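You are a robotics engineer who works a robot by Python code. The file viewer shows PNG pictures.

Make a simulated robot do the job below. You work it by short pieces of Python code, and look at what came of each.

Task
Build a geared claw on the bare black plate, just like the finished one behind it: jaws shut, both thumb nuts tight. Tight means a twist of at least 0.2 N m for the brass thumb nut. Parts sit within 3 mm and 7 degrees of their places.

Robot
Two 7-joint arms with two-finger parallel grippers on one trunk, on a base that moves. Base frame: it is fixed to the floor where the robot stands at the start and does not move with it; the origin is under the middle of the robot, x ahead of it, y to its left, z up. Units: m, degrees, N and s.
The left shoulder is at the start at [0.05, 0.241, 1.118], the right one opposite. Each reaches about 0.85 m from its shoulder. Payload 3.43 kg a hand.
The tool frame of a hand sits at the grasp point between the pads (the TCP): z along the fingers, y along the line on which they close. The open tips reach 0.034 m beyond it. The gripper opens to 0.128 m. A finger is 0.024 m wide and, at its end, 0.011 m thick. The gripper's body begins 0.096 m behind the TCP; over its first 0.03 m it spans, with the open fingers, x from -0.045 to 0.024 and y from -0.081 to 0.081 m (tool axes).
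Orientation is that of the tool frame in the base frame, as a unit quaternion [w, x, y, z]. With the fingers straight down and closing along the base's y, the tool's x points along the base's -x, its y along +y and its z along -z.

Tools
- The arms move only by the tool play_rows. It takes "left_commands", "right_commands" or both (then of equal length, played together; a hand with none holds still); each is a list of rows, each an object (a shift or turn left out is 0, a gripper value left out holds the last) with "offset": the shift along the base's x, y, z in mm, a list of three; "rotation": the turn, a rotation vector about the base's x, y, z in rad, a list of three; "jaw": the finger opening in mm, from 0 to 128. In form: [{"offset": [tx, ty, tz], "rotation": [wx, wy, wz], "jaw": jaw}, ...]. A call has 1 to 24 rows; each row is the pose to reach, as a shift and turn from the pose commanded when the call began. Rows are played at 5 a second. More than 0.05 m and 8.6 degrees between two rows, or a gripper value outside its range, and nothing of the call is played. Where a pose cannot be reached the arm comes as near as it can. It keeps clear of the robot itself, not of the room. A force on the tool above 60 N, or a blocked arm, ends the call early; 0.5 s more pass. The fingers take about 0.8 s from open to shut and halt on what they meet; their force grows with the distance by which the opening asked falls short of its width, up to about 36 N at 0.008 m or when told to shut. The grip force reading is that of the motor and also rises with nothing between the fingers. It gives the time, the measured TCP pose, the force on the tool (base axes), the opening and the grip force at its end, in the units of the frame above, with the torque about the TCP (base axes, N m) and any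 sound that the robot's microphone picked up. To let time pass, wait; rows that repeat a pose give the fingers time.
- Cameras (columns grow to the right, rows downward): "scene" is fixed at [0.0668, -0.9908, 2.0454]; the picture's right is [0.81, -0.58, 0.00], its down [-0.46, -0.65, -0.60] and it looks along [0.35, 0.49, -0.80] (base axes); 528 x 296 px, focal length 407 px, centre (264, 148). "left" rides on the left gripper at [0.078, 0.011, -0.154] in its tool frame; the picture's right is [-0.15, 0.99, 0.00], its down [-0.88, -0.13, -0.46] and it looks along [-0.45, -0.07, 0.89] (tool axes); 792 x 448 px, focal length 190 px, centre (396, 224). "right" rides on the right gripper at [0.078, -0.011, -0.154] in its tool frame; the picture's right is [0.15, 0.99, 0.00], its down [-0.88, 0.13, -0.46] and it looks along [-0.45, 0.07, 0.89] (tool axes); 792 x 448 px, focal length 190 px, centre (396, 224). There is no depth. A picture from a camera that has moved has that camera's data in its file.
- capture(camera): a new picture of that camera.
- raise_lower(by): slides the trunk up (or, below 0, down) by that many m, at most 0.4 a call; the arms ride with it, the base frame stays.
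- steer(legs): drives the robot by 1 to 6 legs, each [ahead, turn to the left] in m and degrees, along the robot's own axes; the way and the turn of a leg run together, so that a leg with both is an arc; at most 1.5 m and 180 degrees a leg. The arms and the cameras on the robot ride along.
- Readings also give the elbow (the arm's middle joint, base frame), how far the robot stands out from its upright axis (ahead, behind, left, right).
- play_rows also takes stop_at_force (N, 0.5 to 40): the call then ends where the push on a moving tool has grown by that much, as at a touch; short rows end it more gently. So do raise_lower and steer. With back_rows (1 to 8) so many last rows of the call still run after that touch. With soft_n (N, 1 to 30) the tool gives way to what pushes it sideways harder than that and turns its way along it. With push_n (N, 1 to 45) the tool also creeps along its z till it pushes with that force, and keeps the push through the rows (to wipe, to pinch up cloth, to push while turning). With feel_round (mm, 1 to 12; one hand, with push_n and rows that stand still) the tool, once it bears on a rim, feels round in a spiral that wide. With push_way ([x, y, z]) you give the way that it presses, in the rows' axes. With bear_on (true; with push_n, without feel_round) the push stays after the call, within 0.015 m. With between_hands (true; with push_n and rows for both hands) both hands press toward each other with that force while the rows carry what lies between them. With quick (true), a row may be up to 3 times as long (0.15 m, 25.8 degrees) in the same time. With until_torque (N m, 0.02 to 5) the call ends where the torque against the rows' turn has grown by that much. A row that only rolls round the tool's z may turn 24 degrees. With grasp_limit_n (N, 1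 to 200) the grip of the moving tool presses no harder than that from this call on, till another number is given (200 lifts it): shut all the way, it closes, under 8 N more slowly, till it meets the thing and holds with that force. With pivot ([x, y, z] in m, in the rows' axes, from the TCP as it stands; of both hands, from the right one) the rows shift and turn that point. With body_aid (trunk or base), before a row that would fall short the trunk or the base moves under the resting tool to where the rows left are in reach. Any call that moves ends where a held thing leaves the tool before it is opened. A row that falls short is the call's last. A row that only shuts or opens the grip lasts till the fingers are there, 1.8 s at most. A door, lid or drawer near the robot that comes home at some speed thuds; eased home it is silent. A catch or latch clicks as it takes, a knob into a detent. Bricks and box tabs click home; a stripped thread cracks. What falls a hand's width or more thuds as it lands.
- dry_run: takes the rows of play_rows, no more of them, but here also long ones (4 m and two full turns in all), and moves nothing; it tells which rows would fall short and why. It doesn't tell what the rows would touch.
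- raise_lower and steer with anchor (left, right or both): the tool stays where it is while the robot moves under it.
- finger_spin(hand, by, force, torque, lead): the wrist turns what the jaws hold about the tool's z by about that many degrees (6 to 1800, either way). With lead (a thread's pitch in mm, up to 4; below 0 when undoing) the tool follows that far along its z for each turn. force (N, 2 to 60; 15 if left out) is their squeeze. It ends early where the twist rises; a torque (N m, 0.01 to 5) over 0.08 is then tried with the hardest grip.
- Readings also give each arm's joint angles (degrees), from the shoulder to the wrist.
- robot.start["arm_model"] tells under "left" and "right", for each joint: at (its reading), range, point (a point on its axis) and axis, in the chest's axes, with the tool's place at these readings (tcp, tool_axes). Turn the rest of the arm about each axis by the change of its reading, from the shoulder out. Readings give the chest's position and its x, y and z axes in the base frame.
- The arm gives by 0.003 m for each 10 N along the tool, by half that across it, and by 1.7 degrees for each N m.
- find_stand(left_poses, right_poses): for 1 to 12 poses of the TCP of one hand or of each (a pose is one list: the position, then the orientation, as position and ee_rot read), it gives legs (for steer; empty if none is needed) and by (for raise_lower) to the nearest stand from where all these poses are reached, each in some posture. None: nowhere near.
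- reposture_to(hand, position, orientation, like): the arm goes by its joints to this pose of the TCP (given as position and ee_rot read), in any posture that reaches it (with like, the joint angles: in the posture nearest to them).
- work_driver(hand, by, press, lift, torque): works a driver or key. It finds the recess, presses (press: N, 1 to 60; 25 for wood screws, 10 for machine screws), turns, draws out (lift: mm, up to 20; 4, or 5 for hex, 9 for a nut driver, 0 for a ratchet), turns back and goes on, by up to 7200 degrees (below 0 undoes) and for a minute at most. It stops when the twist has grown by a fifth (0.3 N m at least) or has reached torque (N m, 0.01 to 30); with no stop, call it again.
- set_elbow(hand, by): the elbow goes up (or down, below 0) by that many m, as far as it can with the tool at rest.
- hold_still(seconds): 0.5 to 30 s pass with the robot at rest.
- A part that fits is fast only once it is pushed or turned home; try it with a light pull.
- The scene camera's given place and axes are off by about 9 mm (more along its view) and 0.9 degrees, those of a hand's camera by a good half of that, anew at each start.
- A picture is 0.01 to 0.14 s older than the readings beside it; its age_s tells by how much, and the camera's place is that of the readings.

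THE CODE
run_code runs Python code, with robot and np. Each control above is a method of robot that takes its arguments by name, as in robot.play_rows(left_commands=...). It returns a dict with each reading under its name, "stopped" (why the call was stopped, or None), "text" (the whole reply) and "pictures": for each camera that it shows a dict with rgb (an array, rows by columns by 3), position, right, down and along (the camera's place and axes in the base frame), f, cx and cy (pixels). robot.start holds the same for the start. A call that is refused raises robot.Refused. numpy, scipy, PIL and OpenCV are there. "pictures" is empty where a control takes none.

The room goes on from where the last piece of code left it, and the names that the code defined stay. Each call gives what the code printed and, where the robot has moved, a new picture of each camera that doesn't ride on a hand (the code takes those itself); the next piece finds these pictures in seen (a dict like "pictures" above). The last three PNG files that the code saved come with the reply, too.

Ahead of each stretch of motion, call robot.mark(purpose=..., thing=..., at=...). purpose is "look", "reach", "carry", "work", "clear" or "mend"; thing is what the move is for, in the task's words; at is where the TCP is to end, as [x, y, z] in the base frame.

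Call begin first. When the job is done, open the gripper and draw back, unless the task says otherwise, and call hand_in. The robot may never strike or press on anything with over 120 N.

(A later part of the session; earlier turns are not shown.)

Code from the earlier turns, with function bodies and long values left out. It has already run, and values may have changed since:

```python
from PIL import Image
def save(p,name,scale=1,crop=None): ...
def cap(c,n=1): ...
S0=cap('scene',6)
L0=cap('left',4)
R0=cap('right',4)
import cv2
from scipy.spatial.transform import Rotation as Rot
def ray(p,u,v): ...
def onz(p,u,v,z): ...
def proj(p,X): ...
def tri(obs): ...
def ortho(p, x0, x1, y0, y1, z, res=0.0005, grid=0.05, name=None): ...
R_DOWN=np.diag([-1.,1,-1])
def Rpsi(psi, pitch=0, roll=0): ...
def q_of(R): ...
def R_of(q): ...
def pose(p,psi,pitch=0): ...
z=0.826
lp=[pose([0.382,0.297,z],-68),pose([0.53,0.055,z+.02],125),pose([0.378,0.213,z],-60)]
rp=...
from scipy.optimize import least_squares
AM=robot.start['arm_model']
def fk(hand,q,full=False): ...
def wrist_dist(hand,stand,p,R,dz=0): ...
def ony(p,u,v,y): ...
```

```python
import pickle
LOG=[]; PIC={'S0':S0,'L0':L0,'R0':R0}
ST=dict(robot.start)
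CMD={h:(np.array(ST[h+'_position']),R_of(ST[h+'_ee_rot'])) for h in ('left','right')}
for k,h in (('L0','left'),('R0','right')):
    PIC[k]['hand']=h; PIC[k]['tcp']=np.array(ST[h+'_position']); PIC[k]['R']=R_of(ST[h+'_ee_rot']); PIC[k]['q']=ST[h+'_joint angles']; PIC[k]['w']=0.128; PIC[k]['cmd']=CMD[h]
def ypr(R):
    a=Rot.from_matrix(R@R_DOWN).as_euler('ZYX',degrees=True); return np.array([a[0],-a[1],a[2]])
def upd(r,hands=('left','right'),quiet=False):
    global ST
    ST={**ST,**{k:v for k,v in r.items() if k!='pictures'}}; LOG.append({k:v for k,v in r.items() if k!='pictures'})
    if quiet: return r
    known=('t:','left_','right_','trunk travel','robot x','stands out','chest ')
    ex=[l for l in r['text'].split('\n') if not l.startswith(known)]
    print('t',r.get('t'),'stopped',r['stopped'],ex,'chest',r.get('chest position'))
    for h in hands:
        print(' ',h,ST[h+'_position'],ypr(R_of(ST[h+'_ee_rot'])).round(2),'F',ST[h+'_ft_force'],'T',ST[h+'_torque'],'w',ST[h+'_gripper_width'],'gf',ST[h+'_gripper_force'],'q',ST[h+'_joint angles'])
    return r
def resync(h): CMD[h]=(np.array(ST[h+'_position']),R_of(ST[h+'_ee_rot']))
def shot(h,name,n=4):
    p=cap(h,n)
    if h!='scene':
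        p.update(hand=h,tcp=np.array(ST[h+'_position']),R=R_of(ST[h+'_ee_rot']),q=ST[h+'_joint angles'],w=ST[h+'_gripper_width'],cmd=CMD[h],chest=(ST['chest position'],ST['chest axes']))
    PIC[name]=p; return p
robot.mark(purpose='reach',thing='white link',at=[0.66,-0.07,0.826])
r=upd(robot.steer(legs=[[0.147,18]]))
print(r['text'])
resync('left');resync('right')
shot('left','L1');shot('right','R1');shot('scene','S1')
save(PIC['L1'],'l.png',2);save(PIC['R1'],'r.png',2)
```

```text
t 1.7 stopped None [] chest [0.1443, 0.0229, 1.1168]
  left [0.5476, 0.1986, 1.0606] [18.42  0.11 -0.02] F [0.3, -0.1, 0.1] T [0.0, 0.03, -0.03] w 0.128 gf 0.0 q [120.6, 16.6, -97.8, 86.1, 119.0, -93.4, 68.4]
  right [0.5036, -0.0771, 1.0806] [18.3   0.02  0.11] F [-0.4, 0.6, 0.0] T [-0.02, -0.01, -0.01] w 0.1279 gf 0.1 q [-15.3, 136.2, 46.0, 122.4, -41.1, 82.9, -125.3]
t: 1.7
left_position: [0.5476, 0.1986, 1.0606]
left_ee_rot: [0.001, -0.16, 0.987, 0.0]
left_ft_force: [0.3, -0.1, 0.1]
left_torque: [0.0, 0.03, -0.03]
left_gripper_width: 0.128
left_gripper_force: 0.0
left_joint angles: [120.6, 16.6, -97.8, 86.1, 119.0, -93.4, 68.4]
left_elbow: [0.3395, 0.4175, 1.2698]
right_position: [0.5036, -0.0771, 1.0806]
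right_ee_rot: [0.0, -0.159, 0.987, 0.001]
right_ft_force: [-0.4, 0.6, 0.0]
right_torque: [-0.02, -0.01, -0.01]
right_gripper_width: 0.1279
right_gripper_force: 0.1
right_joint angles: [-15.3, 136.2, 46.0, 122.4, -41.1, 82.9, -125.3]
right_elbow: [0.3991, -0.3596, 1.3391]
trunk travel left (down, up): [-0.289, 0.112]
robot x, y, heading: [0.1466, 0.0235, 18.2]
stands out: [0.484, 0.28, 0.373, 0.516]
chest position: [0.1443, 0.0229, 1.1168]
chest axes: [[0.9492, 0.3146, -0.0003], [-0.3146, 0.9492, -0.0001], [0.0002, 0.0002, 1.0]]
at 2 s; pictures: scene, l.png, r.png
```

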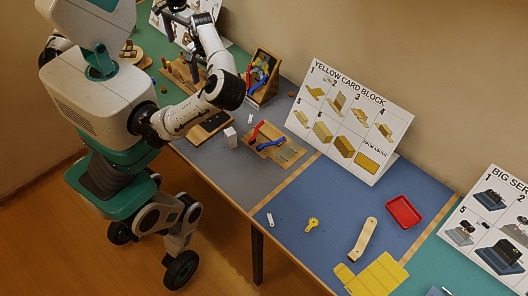

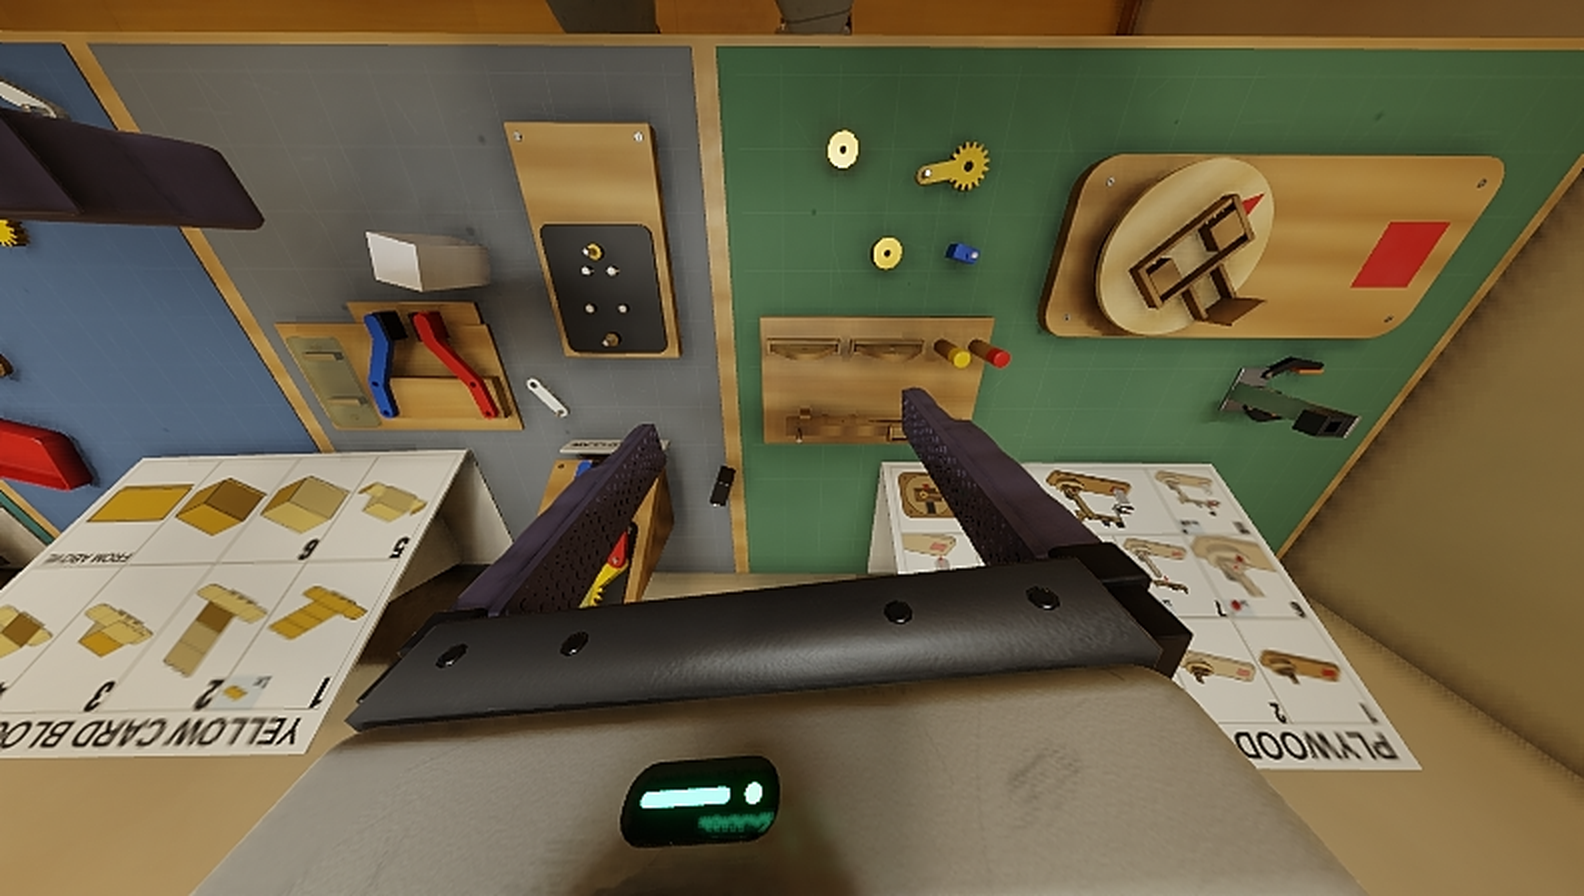

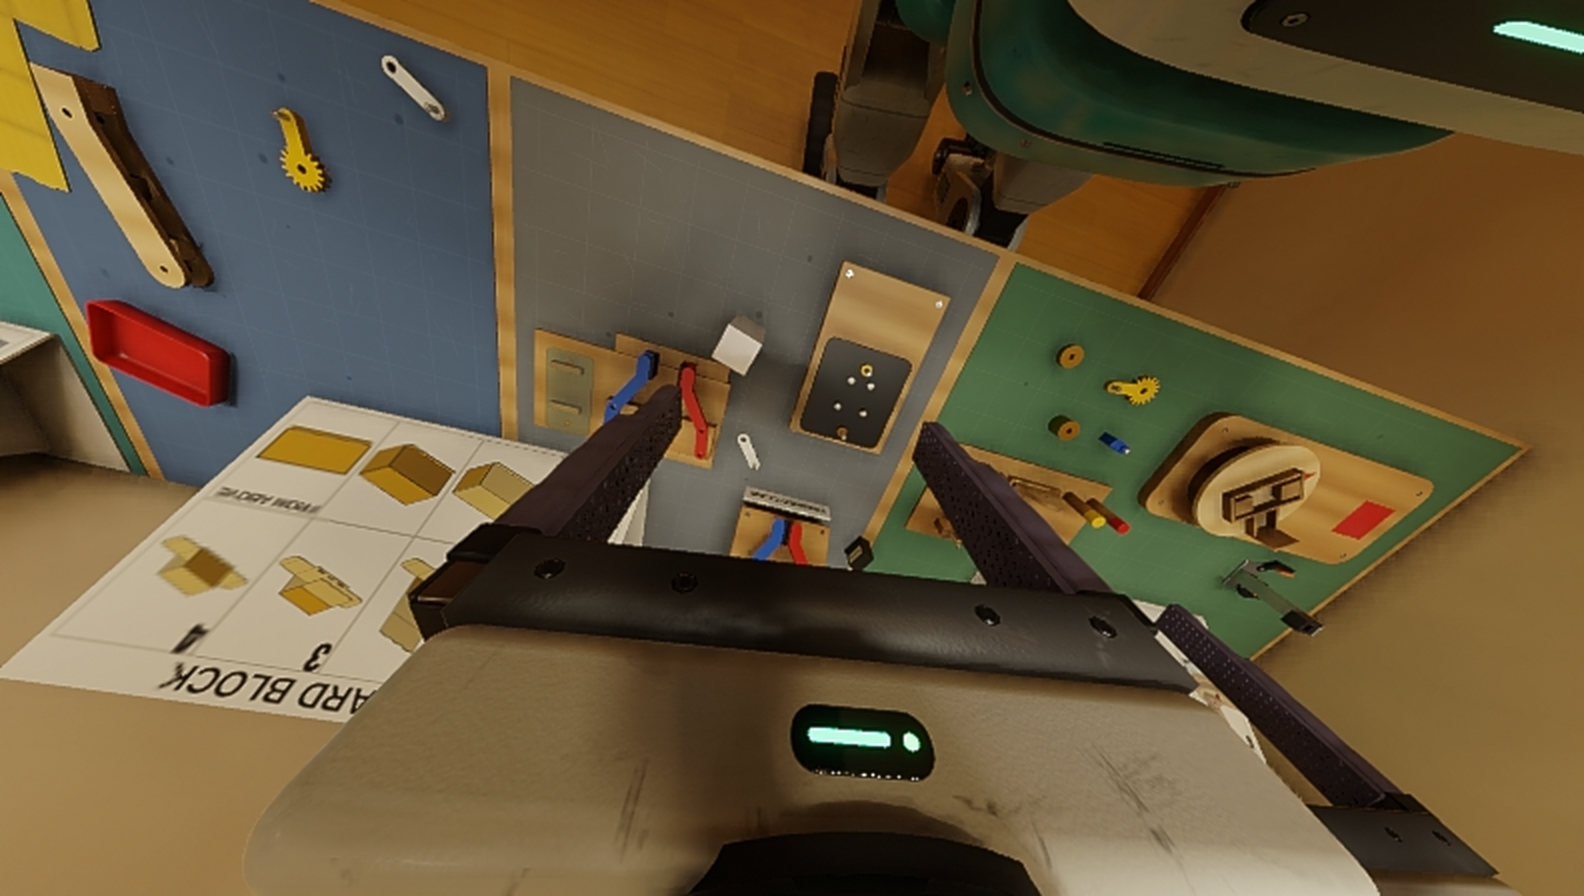

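```python
from scipy.interpolate import PchipInterpolator, BSpline
def rows_from(h,poses,jaws=None):
    p0,R0_=CMD[h]; rows=[]
    for i,(p,R) in enumerate(poses):
        row={'offset':[float(a) for a in (np.array(p)-p0)*1000],'rotation':[float(a) for a in Rot.from_matrix(R@R0_.T).as_rotvec()]}
        if jaws is not None and jaws[i] is not None: row['jaw']=float(jaws[i])
        rows.append(row)
    return rows
PSI={'left':18.4,'right':18.3}
def cur6(h):
    p,R=CMD[h]; a=ypr(R); a[0]+=360*round((PSI[h]-a[0])/360); return np.r_[p,a]
def plan(h,wps,step=0.04,dang=8.0,nmin=2,ease=True):
    # wps: control points [x,y,z,psi,(pitch,roll)]; corners are rounded (quadratic B-spline)
    W=np.array([cur6(h)]+[list(w)+[0]*(6-len(w)) for w in wps],float)
    k=min(2,len(W)-1); n=len(W)
    kn=np.r_[[0]*k,np.linspace(0,1,n-k+1),[1]*k]
    D=BSpline(kn,W,k)(np.linspace(0,1,600))
    c=np.maximum(np.linalg.norm(np.diff(D[:,:3],axis=0),axis=1)/step,np.linalg.norm(np.diff(D[:,3:],axis=0),axis=1)/dang)+1e-12
    s=np.r_[0,np.cumsum(c)]
    N=max(nmin,int(np.ceil(s[-1]+(1.0 if ease else 0))))
    w=np.ones(N)
    if ease and N>2: w[0]=0.55; w[-1]=0.45
    ss=np.cumsum(w)/w.sum()*s[-1]
    return np.array([[np.interp(a,s,D[:,j]) for j in range(6)] for a in ss])
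def toposes(T): return [(t[:3].copy(),Rpsi(*t[3:])) for t in T]
def dry(h,wps,**k):
    T=plan(h,wps,**k)
    if len(T)>24: T=T[np.round(np.linspace(0,len(T)-1,24)).astype(int)]
    r=robot.dry_run(**{h+'_commands':rows_from(h,toposes(T))}); print(len(T),r['text']); return r
def go(h,wps,jaw=None,jaw_at=0,step=0.04,dang=8.0,nmin=2,ease=True,**kw):
    T=plan(h,wps,step,dang,nmin,ease); J=[jaw if (jaw is not None and i>=(jaw_at if jaw_at>=0 else len(T)+jaw_at)) else None for i in range(len(T))]
    return play(h,T,J,**kw)
def play(h,T,J=None,**kw):
    T=np.array([list(w)+[0]*(6-len(w)) for w in T],float)
    if J is None: J=[None]*len(T)
    for i in range(0,len(T),24):
        ps=toposes(T[i:i+24])
        r=robot.play_rows(**{h+'_commands':rows_from(h,ps,J[i:i+24])},**kw)
        upd(r,(h,))
        if r['stopped']:
            resync(h); j=np.argmin([np.linalg.norm(p-CMD[h][0])+0.1*np.linalg.norm(R-CMD[h][1]) for p,R in ps]); PSI[h]=T[i+j,3]; return r
        CMD[h]=ps[-1]; PSI[h]=T[i:i+24][-1,3]
    print('   cmd',cur6(h).round(4),'read-cmd mm',((np.array(ST[h+'_position'])-CMD[h][0])*1000).round(2))
    return r
dry('right',[[0.64,-0.075,1.03,35],[0.66,-0.07,0.9,43],[0.66,-0.07,0.826,43]])
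ortho(PIC['L1'],0.35,0.8,-0.35,0.4,0.795,res=0.0005,grid=0.05,name='l.png')
ortho(PIC['R1'],0.35,0.8,-0.65,0.1,0.795,res=0.0005,grid=0.05,name='r.png')
```

```text
10 every row is in reach
at 2 s; pictures: scene, l.png, r.png
```

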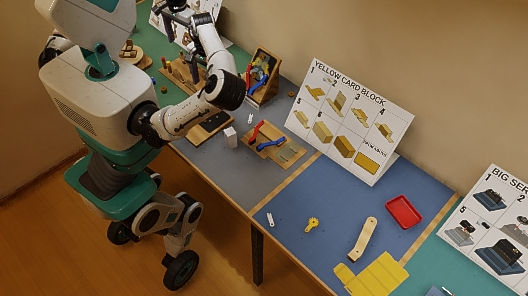

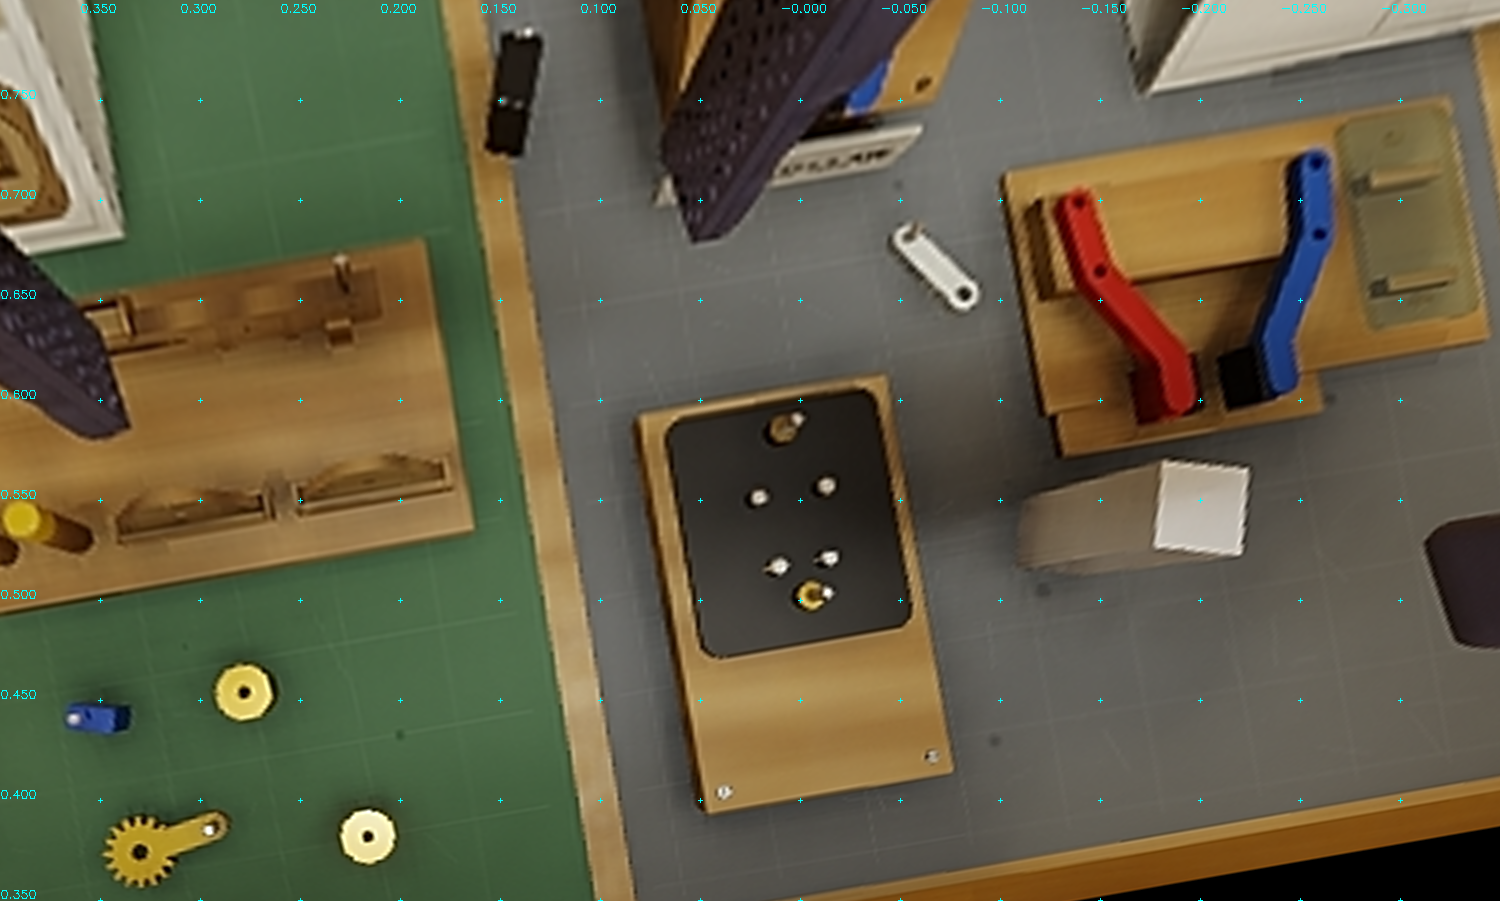

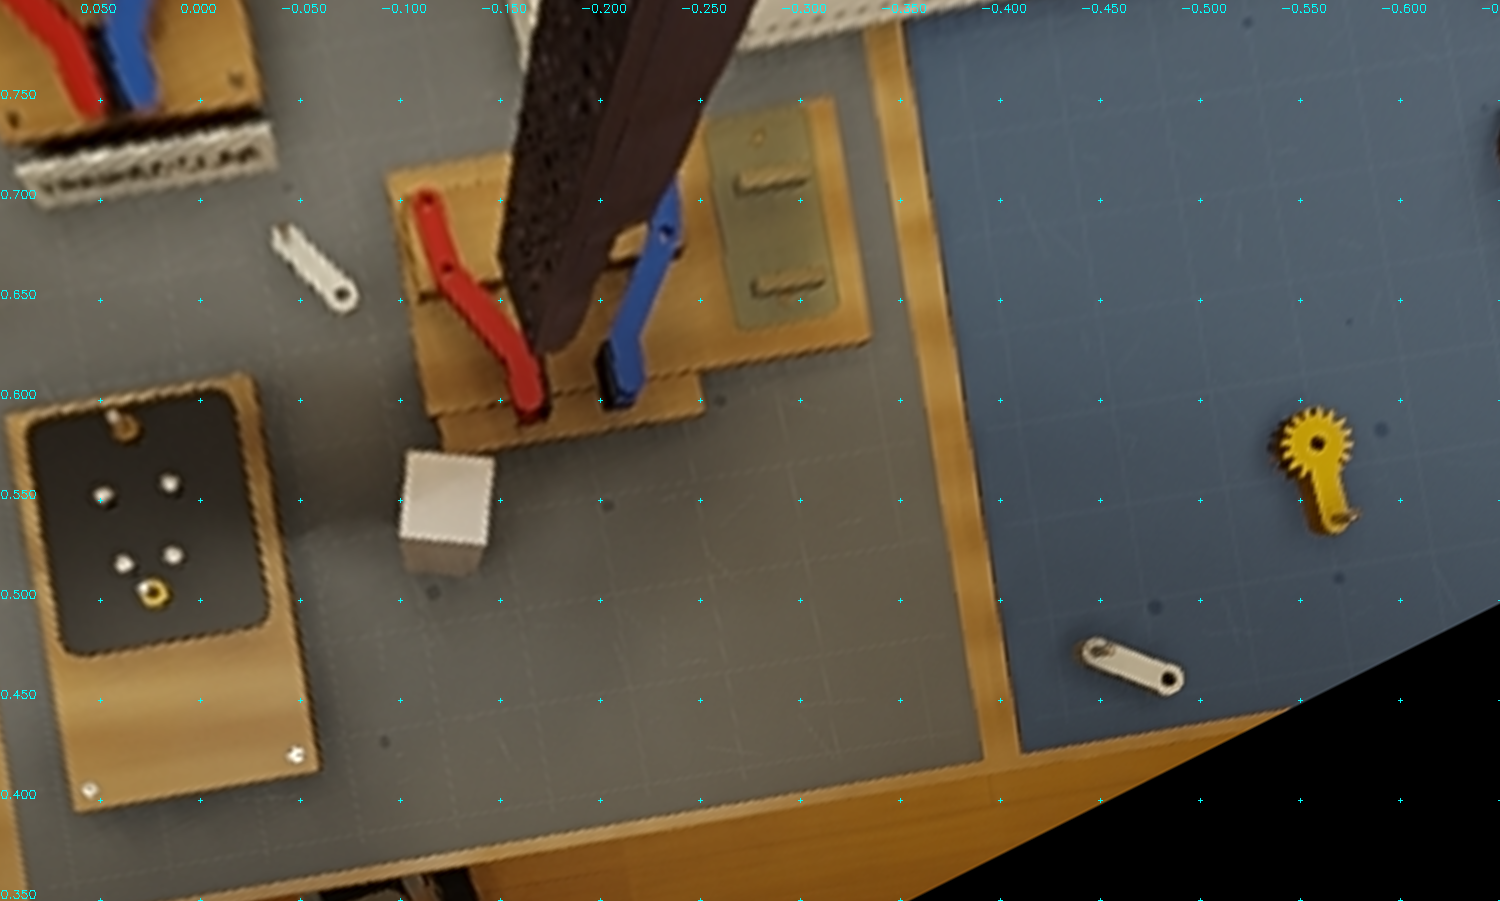

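```python
robot.mark(purpose='reach',thing='white link',at=[0.667,-0.061,0.825])
go('right',[[0.64,-0.07,1.04,36],[0.665,-0.063,0.94,42]],jaw=36)
shot('right','R2'); save(PIC['R2'],'r.png',2)
save(PIC['R2'],'r2.png',6,(300,140,520,300))
```

```text
t 3.6 stopped None ["right joints allow a turn about the tool's z of: [330.0, -10.0]"] chest [0.1446, 0.0228, 1.1163]
  right [0.6647, -0.0607, 0.9415] [4.194e+01 4.000e-02 1.100e-01] F [1.1, 0.2, 0.3] T [0.02, 0.01, -0.01] w 0.0359 gf 0.0 q [-51.2, 138.9, 47.7, 100.5, -63.4, 72.3, -159.3]
   cmd [ 0.665 -0.063  0.94  42.    -0.     0.   ] read-cmd mm [-0.3  2.3  1.5]
at 4 s; pictures: scene, r.png, r2.png
```

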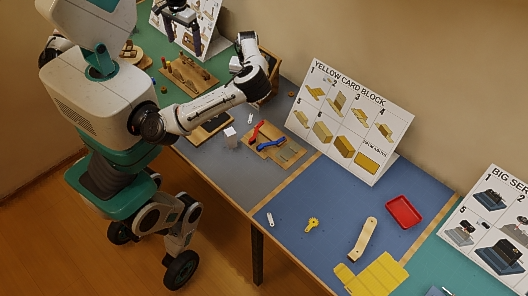

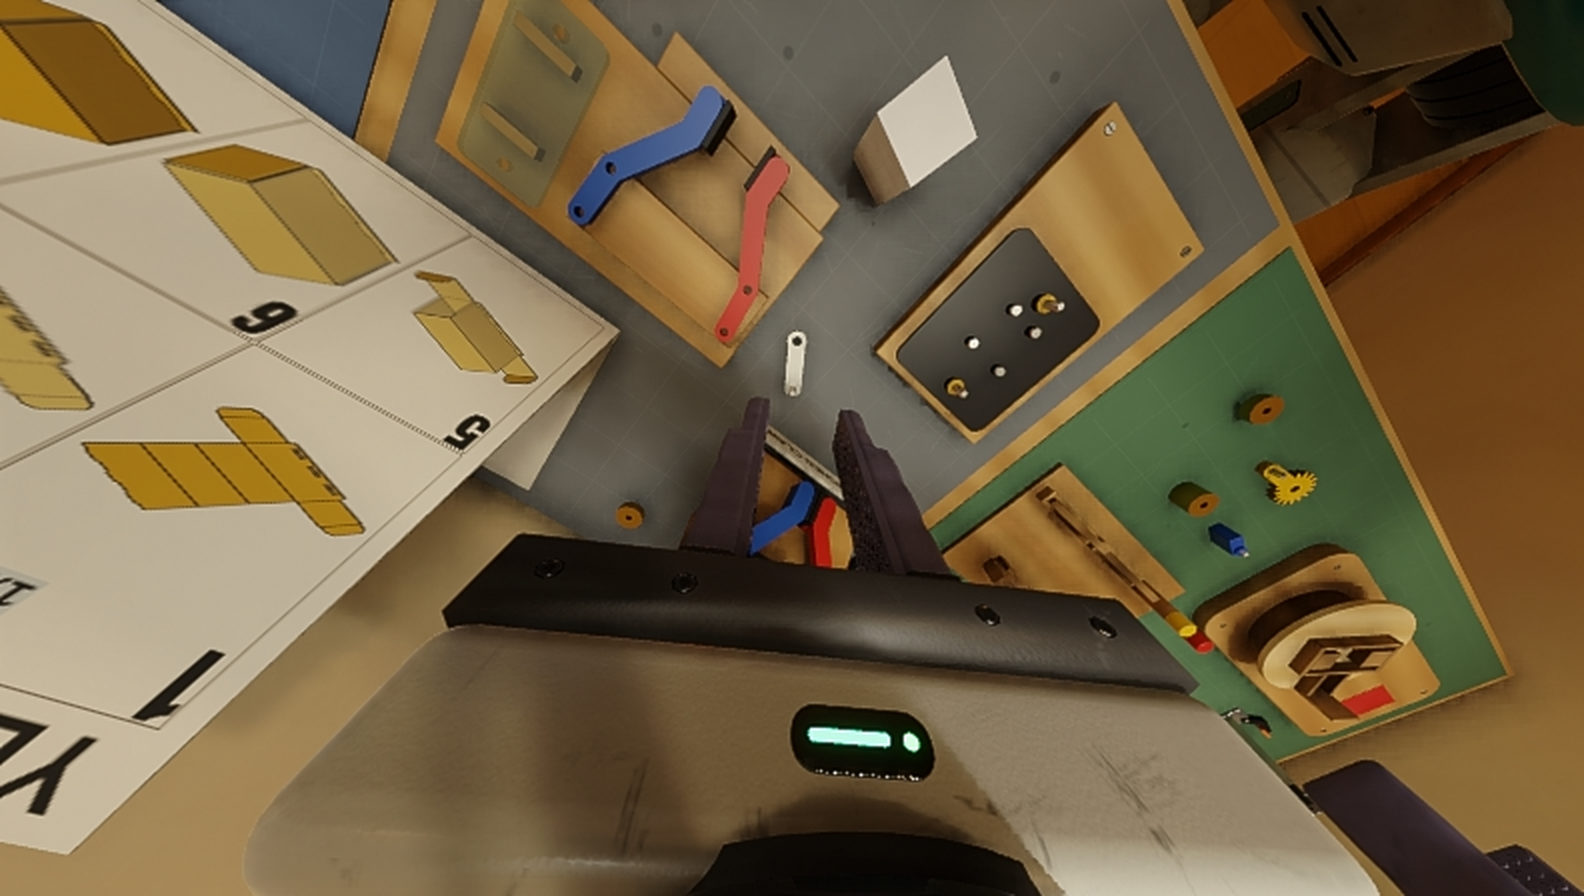

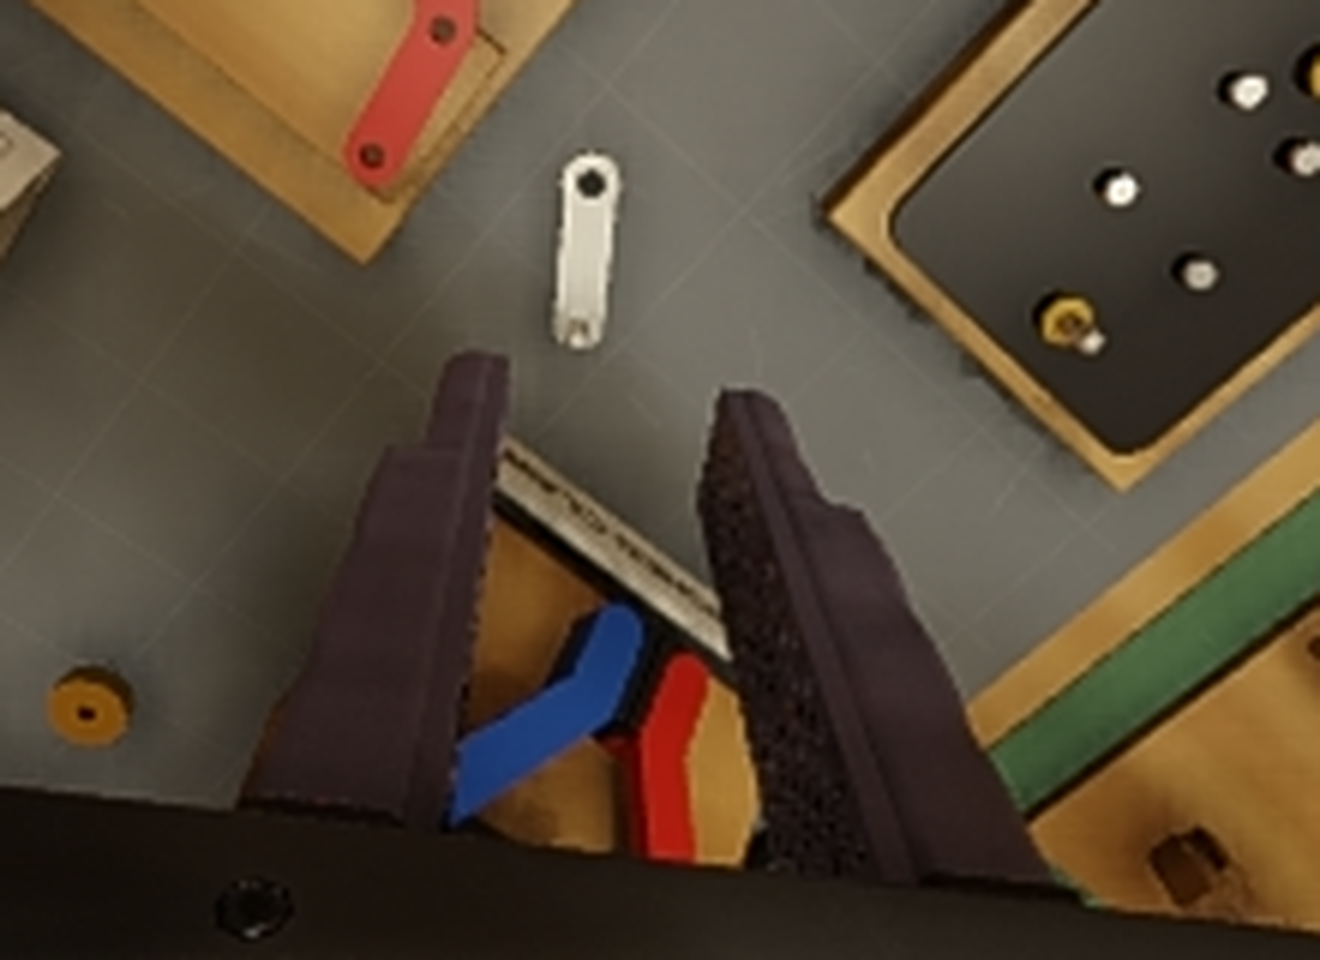

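```python
np.set_printoptions(suppress=True,linewidth=160)
for k in ['L0','L1','R0','R1','R2']:
    p=PIC[k]; C=np.array([p['right'],p['down'],p['along']]).T
    print(k,(C.T@(p['tcp']-p['position'])).round(4),(p['R'].T@C).T.round(4).tolist())
from scipy import ndimage as ndi
from scipy.optimize import minimize
def gray(p,ch=None):
    a=p['rgb'].astype(float)
    return a.mean(2) if ch is None else a@np.array(ch,float)
def samp(g,uv,order=3):
    return ndi.map_coordinates(g,[uv[...,1]-0.5,uv[...,0]-0.5],order=order,mode='nearest',prefilter=False)
def fitcircle(p,X,r,pol,search=0.005,ch=None,arc=None,g=None):
    # pol +1: bright inside
    if g is None: g=gray(p,ch)
    X=np.array(X,float); th=np.linspace(0,2*np.pi,32,endpoint=False) if arc is None else np.radians(np.linspace(arc[0],arc[1],32))
    e=np.c_[np.cos(th),np.sin(th),0*th]
    d=min(0.6*r,0.7*((X-p['position'])@p['along'])/p['f'])
    def sc(c):
        c=np.asarray(c); C=X+np.concatenate([c,0*c[...,:1]],-1)
        a=samp(g,proj(p,C[...,None,:]+e*(r-d))); b=samp(g,proj(p,C[...,None,:]+e*(r+d)))
        v=pol*(a-b); return (np.sign(v)*np.sqrt(np.abs(v)+4)-2*np.sign(v)).mean(-1)
    s=np.arange(-search,search+1e-9,0.0004); G=np.stack(np.meshgrid(s,s),-1).reshape(-1,2)
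    c0=G[np.argmax(sc(G))]
    o=minimize(lambda c:-sc(c/1000),c0*1000,method='Nelder-Mead',options=dict(xatol=0.01,fatol=1e-4,initial_simplex=c0*1000+np.array([[0,0],[.3,0],[0,.3]])))
    C=X+np.r_[o.x/1000,0]
    return proj(p,C),-o.fun,C
ZT=0.789
LM={ # name: X, radius, polarity
'sp1':([0.504,-0.119,ZT],.0038,-1),'sp2':([0.430,-0.095,ZT],.003,-1),'sp3':([0.548,-0.207,ZT],.003,-1),'sp4':([0.60,-0.264,ZT],.003,-1),
'sp5':([0.431,0.199,ZT],.0022,-1),'sp6':([0.496,-0.484,ZT],.0038,-1),'sp7':([0.511,-0.577,ZT],.003,-1),'sp8':([0.586,-0.598,ZT],.0038,-1),
'link2h':([0.652,-0.076,.795],.0036,-1),'linkRh':([0.460,-0.487,.795],.0036,-1),'gearRh':([0.579,-0.562,.795],.0036,-1),'gearLh':([0.373,0.33,.795],.0036,-1),
'nutAh':([0.381,0.216,.799],.003,-1),'nutBh':([0.453,0.276,.805],.003,-1),
'pGL':([0.549,0.032,.82],.0033,1),'pGR':([0.555,0.0,.82],.0033,1),'pLL':([0.516,0.022,.82],.0033,1),'pLR':([0.520,-0.002,.82],.0033,1),
}
def sheet(items,name,half=10,sc=7,cols=10):
    # items: (label,pic,uv)
    W=2*half*sc; rows=(len(items)+cols-1)//cols; out=np.zeros((rows*W,cols*W,3),np.uint8)
    for i,(lab,p,uv) in enumerate(items):
        s=(np.arange(W)+0.5)/sc-half
        U,V=np.meshgrid(s+uv[0]-0.5,s+uv[1]-0.5)
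        im=np.ascontiguousarray(cv2.remap(p['rgb'],U.astype(np.float32),V.astype(np.float32),cv2.INTER_CUBIC))
        cv2.drawMarker(im,(W//2,W//2),(255,0,255),cv2.MARKER_CROSS,7,1); cv2.putText(im,lab,(1,11),0,0.4,(0,255,255),1)
        out[(i//cols)*W:(i//cols+1)*W,(i%cols)*W:(i%cols+1)*W]=im
    Image.fromarray(out).save(name)
for n,obs in {'pGL':[('L0',794,434),('L1',622,309),('R1',863,413),('R2',999,371)],'pGR':[('L0',767,441),('L1',590,308),('R1',837,406),('R2',973,343)],'pLL':[('L0',781,409),('L1',611,271),('R1',870,386),('R2',1035,332)],'pLR':[('L0',761,415),('L1',586,271),('R1',851,380),('R2',1016,310)]}.items():
    X,_=tri([(PIC[k],u/2,v/2) for k,u,v in obs]); print(n,X.round(4)); LM[n]=(list(X),)+LM[n][1:]
OBS={}
items=[]
for k in ['L0','L1','R0','R1','R2']:
    for n,(X,r,pol) in LM.items():
        uv=proj(PIC[k],X)
        if not(5<uv[0]<787 and 5<uv[1]<300): continue
        uv,s,C=fitcircle(PIC[k],X,r,pol,0.009)
        if s>0.8: OBS[(k,n)]=uv; items.append((f'{k} {n} {s:.1f}',PIC[k],uv))
sheet(items,'sheet.png')
```

```text
L0 [-0.0007  0.0003  0.174 ] [[-0.1467, 0.9891, -0.0009], [-0.8814, -0.1311, -0.4538], [-0.4491, -0.0658, 0.8911]]
L1 [-0.0007 -0.0005  0.1727] [[-0.147, 0.9891, -0.0002], [-0.8819, -0.1312, -0.4529], [-0.448, -0.0664, 0.8916]]
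R0 [-0.001  -0.0012  0.174 ] [[0.1443, 0.9895, 0.0021], [-0.8793, 0.1293, -0.4582], [-0.4537, 0.0642, 0.8888]]
R1 [-0.0009 -0.0015  0.1752] [[0.1457, 0.9893, 0.0009], [-0.8804, 0.1301, -0.4559], [-0.4511, 0.0657, 0.89]]
R2 [-0.0009  0.0003  0.1757] [[0.1492, 0.9888, -0.0006], [-0.8801, 0.1325, -0.4557], [-0.4505, 0.0686, 0.8902]]
pGL [0.5435 0.0322 0.827 ]
pGR [0.5485 0.0013 0.8268]
pLL [0.5119 0.0227 0.8264]
pLR [0.5157 0.0001 0.8267]
at 4 s; pictures: sheet.png
```

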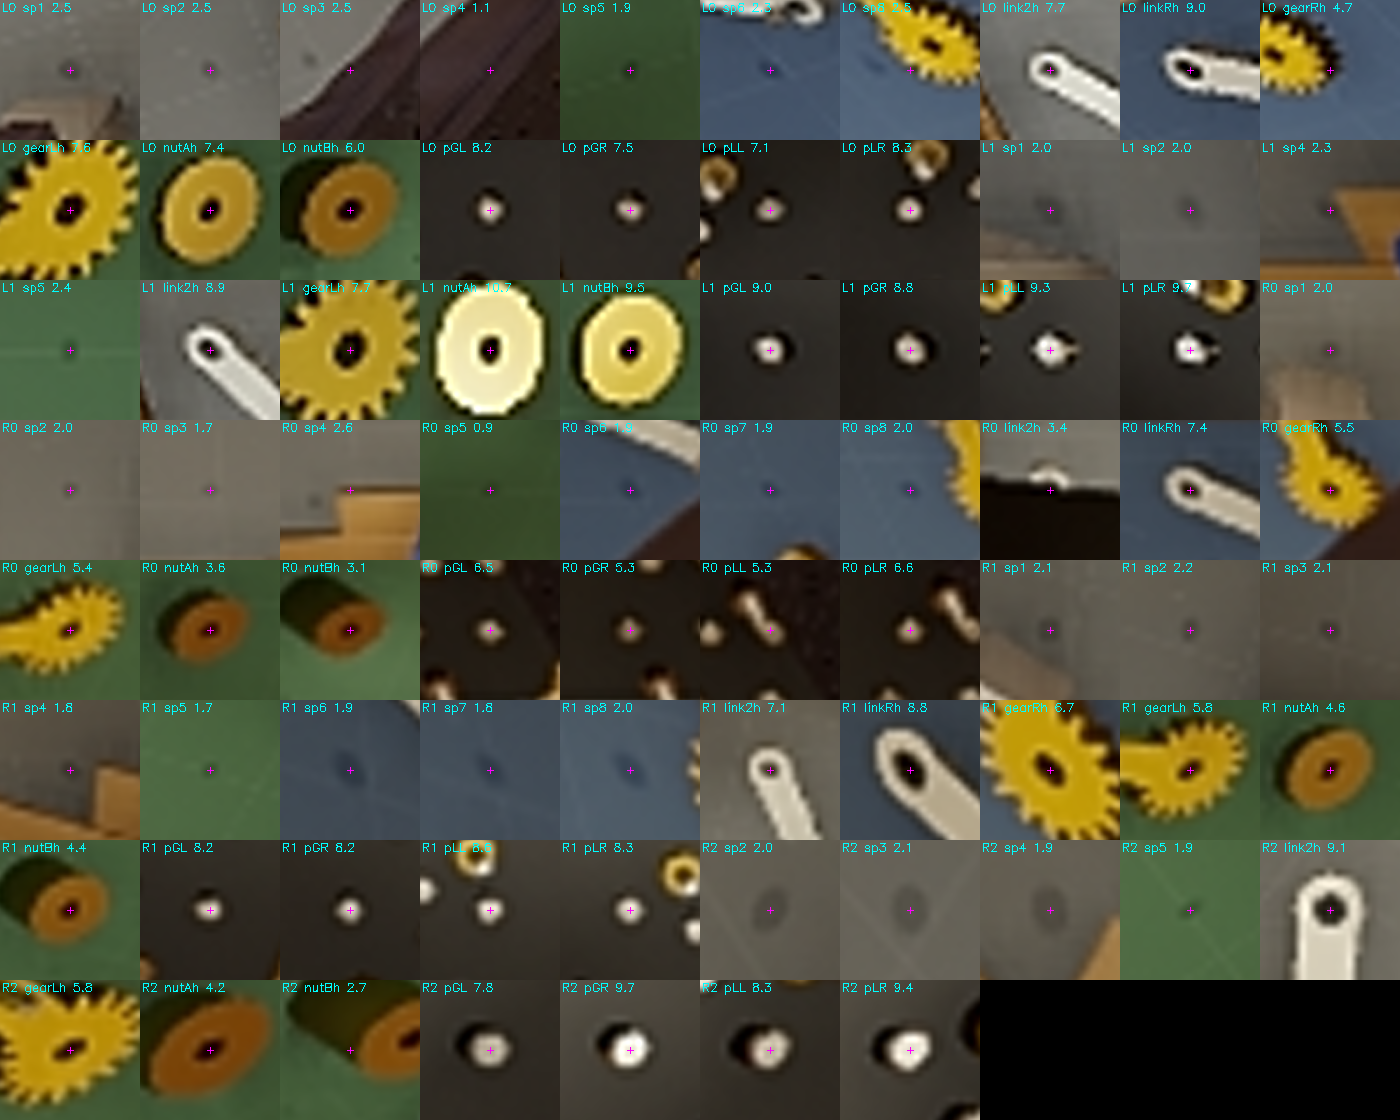

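```python
BAD={('L0','sp3'),('L0','sp4'),('L0','sp8'),('L0','gearRh'),('L0','linkRh'),('L1','sp4'),('R0','sp4'),('R0','link2h'),('R0','pLL'),('R2','nutBh'),('R2','sp1')}
for b in BAD: OBS.pop(b,None)
MOUNT={'left':np.zeros(6),'right':np.zeros(6)}; CORR={}; FS={'left':1.0,'right':1.0}
def cam(k,mount=None,corr=None,fs=None):
    p=PIC[k]; h=p['hand']; m=MOUNT[h] if mount is None else mount; c=CORR.get(k,np.zeros(6)) if corr is None else corr
    if 'C' not in p:
        U,_,Vt=np.linalg.svd(np.array([p['right'],p['down'],p['along']]).T); p['C']=U@Vt
    C=p['C']; pos=p['position']+C@m[:3]+c[:3]
    C2=Rot.from_rotvec(c[3:]).as_matrix()@C@Rot.from_rotvec(m[3:]).as_matrix()
    return {**p,'position':pos,'right':C2[:,0],'down':C2[:,1],'along':C2[:,2],'f':p['f']*(FS[h] if fs is None else fs)}
def ba(sp=0.0005,sa=0.1,sf=1e-5,spx=0.15,verbose=True,extra=None):
    global ZT
    from collections import Counter
    cnt=Counter(n for k,n in OBS); names=[n for n in LM if cnt[n]>=2]
    ks=[k for k in PIC if any(o[0]==k and o[1] in names for o in OBS)]
    ob={k:([names.index(n) for (kk,n) in OBS if kk==k and n in names],np.array([OBS[(kk,n)] for (kk,n) in OBS if kk==k and n in names])) for k in ks}
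    x0=np.r_[MOUNT['left'],MOUNT['right'],FS['left']-1,FS['right']-1,ZT,np.concatenate([CORR.get(k,np.zeros(6)) for k in ks]),np.concatenate([LM[n][0] for n in names])]
    tb=[i for i,n in enumerate(names) if n.startswith('sp')]
    def un(x): return {'left':x[:6],'right':x[6:12]},{'left':1+x[12],'right':1+x[13]},x[14],x[15:15+6*len(ks)].reshape(-1,6),x[15+6*len(ks):].reshape(-1,3)
    def res(x,raw=False):
        M,F,zt,Cs,Xs=un(x); out=[]
        for k,c in zip(ks,Cs):
            h=PIC[k]['hand']; out.append((proj(cam(k,M[h],c,F[h]),Xs[ob[k][0]])-ob[k][1]))
        if raw: return out
        e=np.concatenate(out).ravel()/spx; e=np.sign(e)*np.sqrt(2*4*(np.sqrt(1+e*e/4)-1))
        pr=[x[:3]/.003,x[3:6]/.005,x[6:9]/.003,x[9:12]/.005,x[12:14]/sf,Cs[:,:3].ravel()/sp,Cs[:,3:].ravel()/np.radians(sa),(Xs[tb,2]-zt)/1e-4]
        if extra: pr.append(extra(dict(zip(names,Xs)),zt,M))
        return np.concatenate([e]+pr)
    o=least_squares(res,x0,x_scale=1e-3,max_nfev=25); M,F,zt,Cs,Xs=un(o.x)
    sd=np.sqrt(np.diag(np.linalg.inv(o.jac.T@o.jac))); sM,sF,szt,sC,sX=un(sd)
    MOUNT.update(M); FS.update(F); ZT=zt
    for k,c in zip(ks,Cs): CORR[k]=c
    for n,X in zip(names,Xs): LM[n]=(X.copy(),)+tuple(LM[n][1:])
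    print('cost',round(2*o.cost,1),'n',len(o.fun)-len(x0),'ZT',round(zt,4),'+-',round(szt,4),'F',F)
    for h in M: print(h,(M[h][:3]*1000).round(2),np.degrees(M[h][3:]).round(3),'+-',(sM[h][:3]*1000).round(2),np.degrees(sM[h][3:]).round(3))
    if verbose:
        for k,c,e in zip(ks,Cs,res(o.x,True)): print(k,(c[:3]*1000).round(2),np.degrees(c[3:]).round(3),'n',len(e),'rms',np.sqrt((e**2).mean()).round(2),[(names[i],ee.round(1).tolist()) for i,ee in zip(ob[k][0],e) if np.abs(ee).max()>0.45])
        if verbose>1:
            for n,X,s in zip(names,Xs,sX): print(n,X.round(4),(s*1000).round(1))
ba(1e-5,0.002); ba(0.0007,0.1,verbose=2)
```

```text
cost 109.5 n 87 ZT 0.7824 +- 0.0021 F {'left': np.float64(1.0000000156675497), 'right': np.float64(0.9999995949888579)}
left [ 4.46 -5.77 -0.25] [ 0.107 -0.496  0.439] +- [0.54 1.18 1.91] [0.085 0.054 0.047]
right [-5.51 -7.93 -6.54] [ 0.5   -0.324  0.699] +- [0.59 1.17 1.93] [0.041 0.05  0.045]
L0 [ 0.  0. -0.] [ 0. -0.  0.] n 12 rms 0.08 []
R0 [0. 0. 0.] [ 0.001 -0.    -0.   ] n 15 rms 0.14 []
L1 [-0. -0.  0.] [-0.  0. -0.] n 11 rms 0.07 []
R1 [-0. -0.  0.] [-0.001  0.001  0.   ] n 18 rms 0.14 []
R2 [ 0.  0. -0.] [-0. -0. -0.] n 11 rms 0.11 []
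cost 43.0 n 87 ZT 0.7847 +- 0.0027 F {'left': np.float64(1.0000000009326335), 'right': np.float64(0.999999980390061)}
left [ 6.25 -3.32  0.48] [-0.036 -0.11  -0.077] +- [1.5  1.77 2.04] [0.158 0.121 0.161]
right [-5.45 -1.12 -2.75] [0.448 0.054 0.142] +- [2.08 1.9  2.12] [0.108 0.117 0.16 ]
L0 [ 0.26  0.34 -0.35] [-0.004 -0.036  0.028] n 12 rms 0.07 []
R0 [ 0.18  0.23 -0.28] [ 0.009 -0.06   0.001] n 15 rms 0.1 []
L1 [-0.35 -0.09  0.25] [-0.023  0.028 -0.026] n 11 rms 0.05 []
R1 [-0.38 -0.58  0.44] [-0.008  0.076  0.046] n 18 rms 0.05 []
R2 [ 0.28  0.1  -0.06] [-0.043  0.017 -0.059] n 11 rms 0.05 []
sp1 [ 0.5016 -0.1238  0.7847] [1.9 2.1 2.7]
sp2 [ 0.425  -0.0991  0.7847] [1.7 1.9 2.7]
sp3 [ 0.5461 -0.2136  0.7847] [2.1 2.4 2.7]
sp4 [ 0.5999 -0.2713  0.7847] [2.3 2.6 2.7]
sp5 [0.428  0.2049 0.7847] [1.5 1.5 2.7]
sp6 [ 0.4939 -0.4954  0.7847] [2.6 3.4 2.7]
sp7 [ 0.5088 -0.59    0.7847] [2.9 3.8 2.7]
sp8 [ 0.5849 -0.6112  0.7847] [3.1 4.  2.7]
link2h [ 0.6501 -0.0782  0.7928] [2.1 2.1 2.8]
linkRh [ 0.4565 -0.4953  0.7932] [2.6 3.4 2.9]
gearRh [ 0.5753 -0.5701  0.7929] [3.  3.8 2.9]
gearLh [0.3702 0.3347 0.793 ] [1.4 1.7 2.8]
nutAh [0.3792 0.2203 0.7987] [1.4 1.5 2.7]
nutBh [0.4506 0.2796 0.8072] [1.5 1.6 2.7]
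pGL [0.5432 0.0341 0.8161] [1.7 1.7 2.6]
pGR [0.5487 0.002  0.8164] [1.8 1.8 2.6]
pLL [0.5105 0.0242 0.8164] [1.7 1.7 2.6]
pLR [0.5145 0.0004 0.8162] [1.7 1.7 2.6]
at 4 s; pictures: none, as the robot has not moved
```

```python
def nominal(h):
    s=1 if h=='left' else -1
    a=np.array([-0.450,-0.066*s,0.8906]); a/=np.linalg.norm(a)
    r=np.cross([0,0,1.],a); r/=np.linalg.norm(r); r*=np.sign(r[1]); d=np.cross(a,r)
    return np.array([0.078,0.0114*s,-0.1545]),np.array([r,d,a]).T
def toolcam(k):
    p=PIC[k]; h=p['hand']; t,C=nominal(h); m=MOUNT[h]; C2=C@Rot.from_rotvec(m[3:]).as_matrix()
    return {**p,'position':t+C@m[:3],'right':C2[:,0],'down':C2[:,1],'along':C2[:,2],'f':p['f']*FS[h]}
def toolpose(k):
    c=cam(k); t=toolcam(k); R=np.array([c['right'],c['down'],c['along']]).T@np.array([t['right'],t['down'],t['along']])
    return c['position']-R@t['position'],R
def zoom(p,box,sc,polys=(),pts=(),gamma=1.0,name=None,ticks=5):
    u0,v0,u1,v1=box
    U,V=np.meshgrid((np.arange(int((u1-u0)*sc))+.5)/sc+u0-.5,(np.arange(int((v1-v0)*sc))+.5)/sc+v0-.5)
    im=cv2.remap(p['rgb'],U.astype(np.float32),V.astype(np.float32),cv2.INTER_CUBIC)
    im=np.ascontiguousarray((255*(im/255.)**gamma).astype(np.uint8))
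    for P_ in polys:
        uv=(proj(p,np.array(P_))-[u0,v0])*sc-.5
        cv2.polylines(im,[np.round(uv*16).astype(np.int32)],False,(0,255,0),1,cv2.LINE_AA,4)
    for X in pts:
        uv=((proj(p,np.array(X)) if len(X)==3 else np.array(X))-[u0,v0])*sc-.5; cv2.drawMarker(im,tuple(int(round(a)) for a in uv),(255,0,255),cv2.MARKER_CROSS,9,1)
    if ticks:
        for u in range(int(np.ceil(u0/ticks)*ticks),int(u1),ticks):
            x=int((u-u0)*sc); cv2.line(im,(x,0),(x,6),(0,255,255),1)
            if u%(2*ticks)==0: cv2.putText(im,str(u),(x-12,18),0,0.4,(0,255,255),1)
        for v in range(int(np.ceil(v0/ticks)*ticks),int(v1),ticks):
            y=int((v-v0)*sc); cv2.line(im,(0,y),(6,y),(0,255,255),1)
            if v%(2*ticks)==0: cv2.putText(im,str(v),(8,y+4),0,0.4,(0,255,255),1)
    if name: Image.fromarray(im).save(name)
    return im
def fingers(w):
    out=[]
    for s in (-1,1):
        y=s*w/2
        out.append([[.012,y,-.02],[.012,y,.034],[-.012,y,.034],[-.012,y,-.02]]); out.append([[.012,y,.034],[.012,y+s*.011,.034]])
    return out
a=zoom(toolcam('R2'),(360,185,450,245),14,fingers(.036),gamma=.6,name='a.png')
b=np.hstack([zoom(toolcam('R0'),(305,180,355,240),14,fingers(.128),gamma=.6),zoom(toolcam('R0'),(445,200,495,260),14,fingers(.128),gamma=.6)]); Image.fromarray(b).save('b.png')
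b=np.hstack([zoom(toolcam('L0'),(295,200,345,260),10,fingers(.128),gamma=.6),zoom(toolcam('L0'),(440,180,490,240),10,fingers(.128),gamma=.6),zoom(toolcam('L0'),(80,60,140,120),10,gamma=.6)]); Image.fromarray(b).save('c.png')
```

```text
at 4 s; pictures: a.png, b.png, c.png
```

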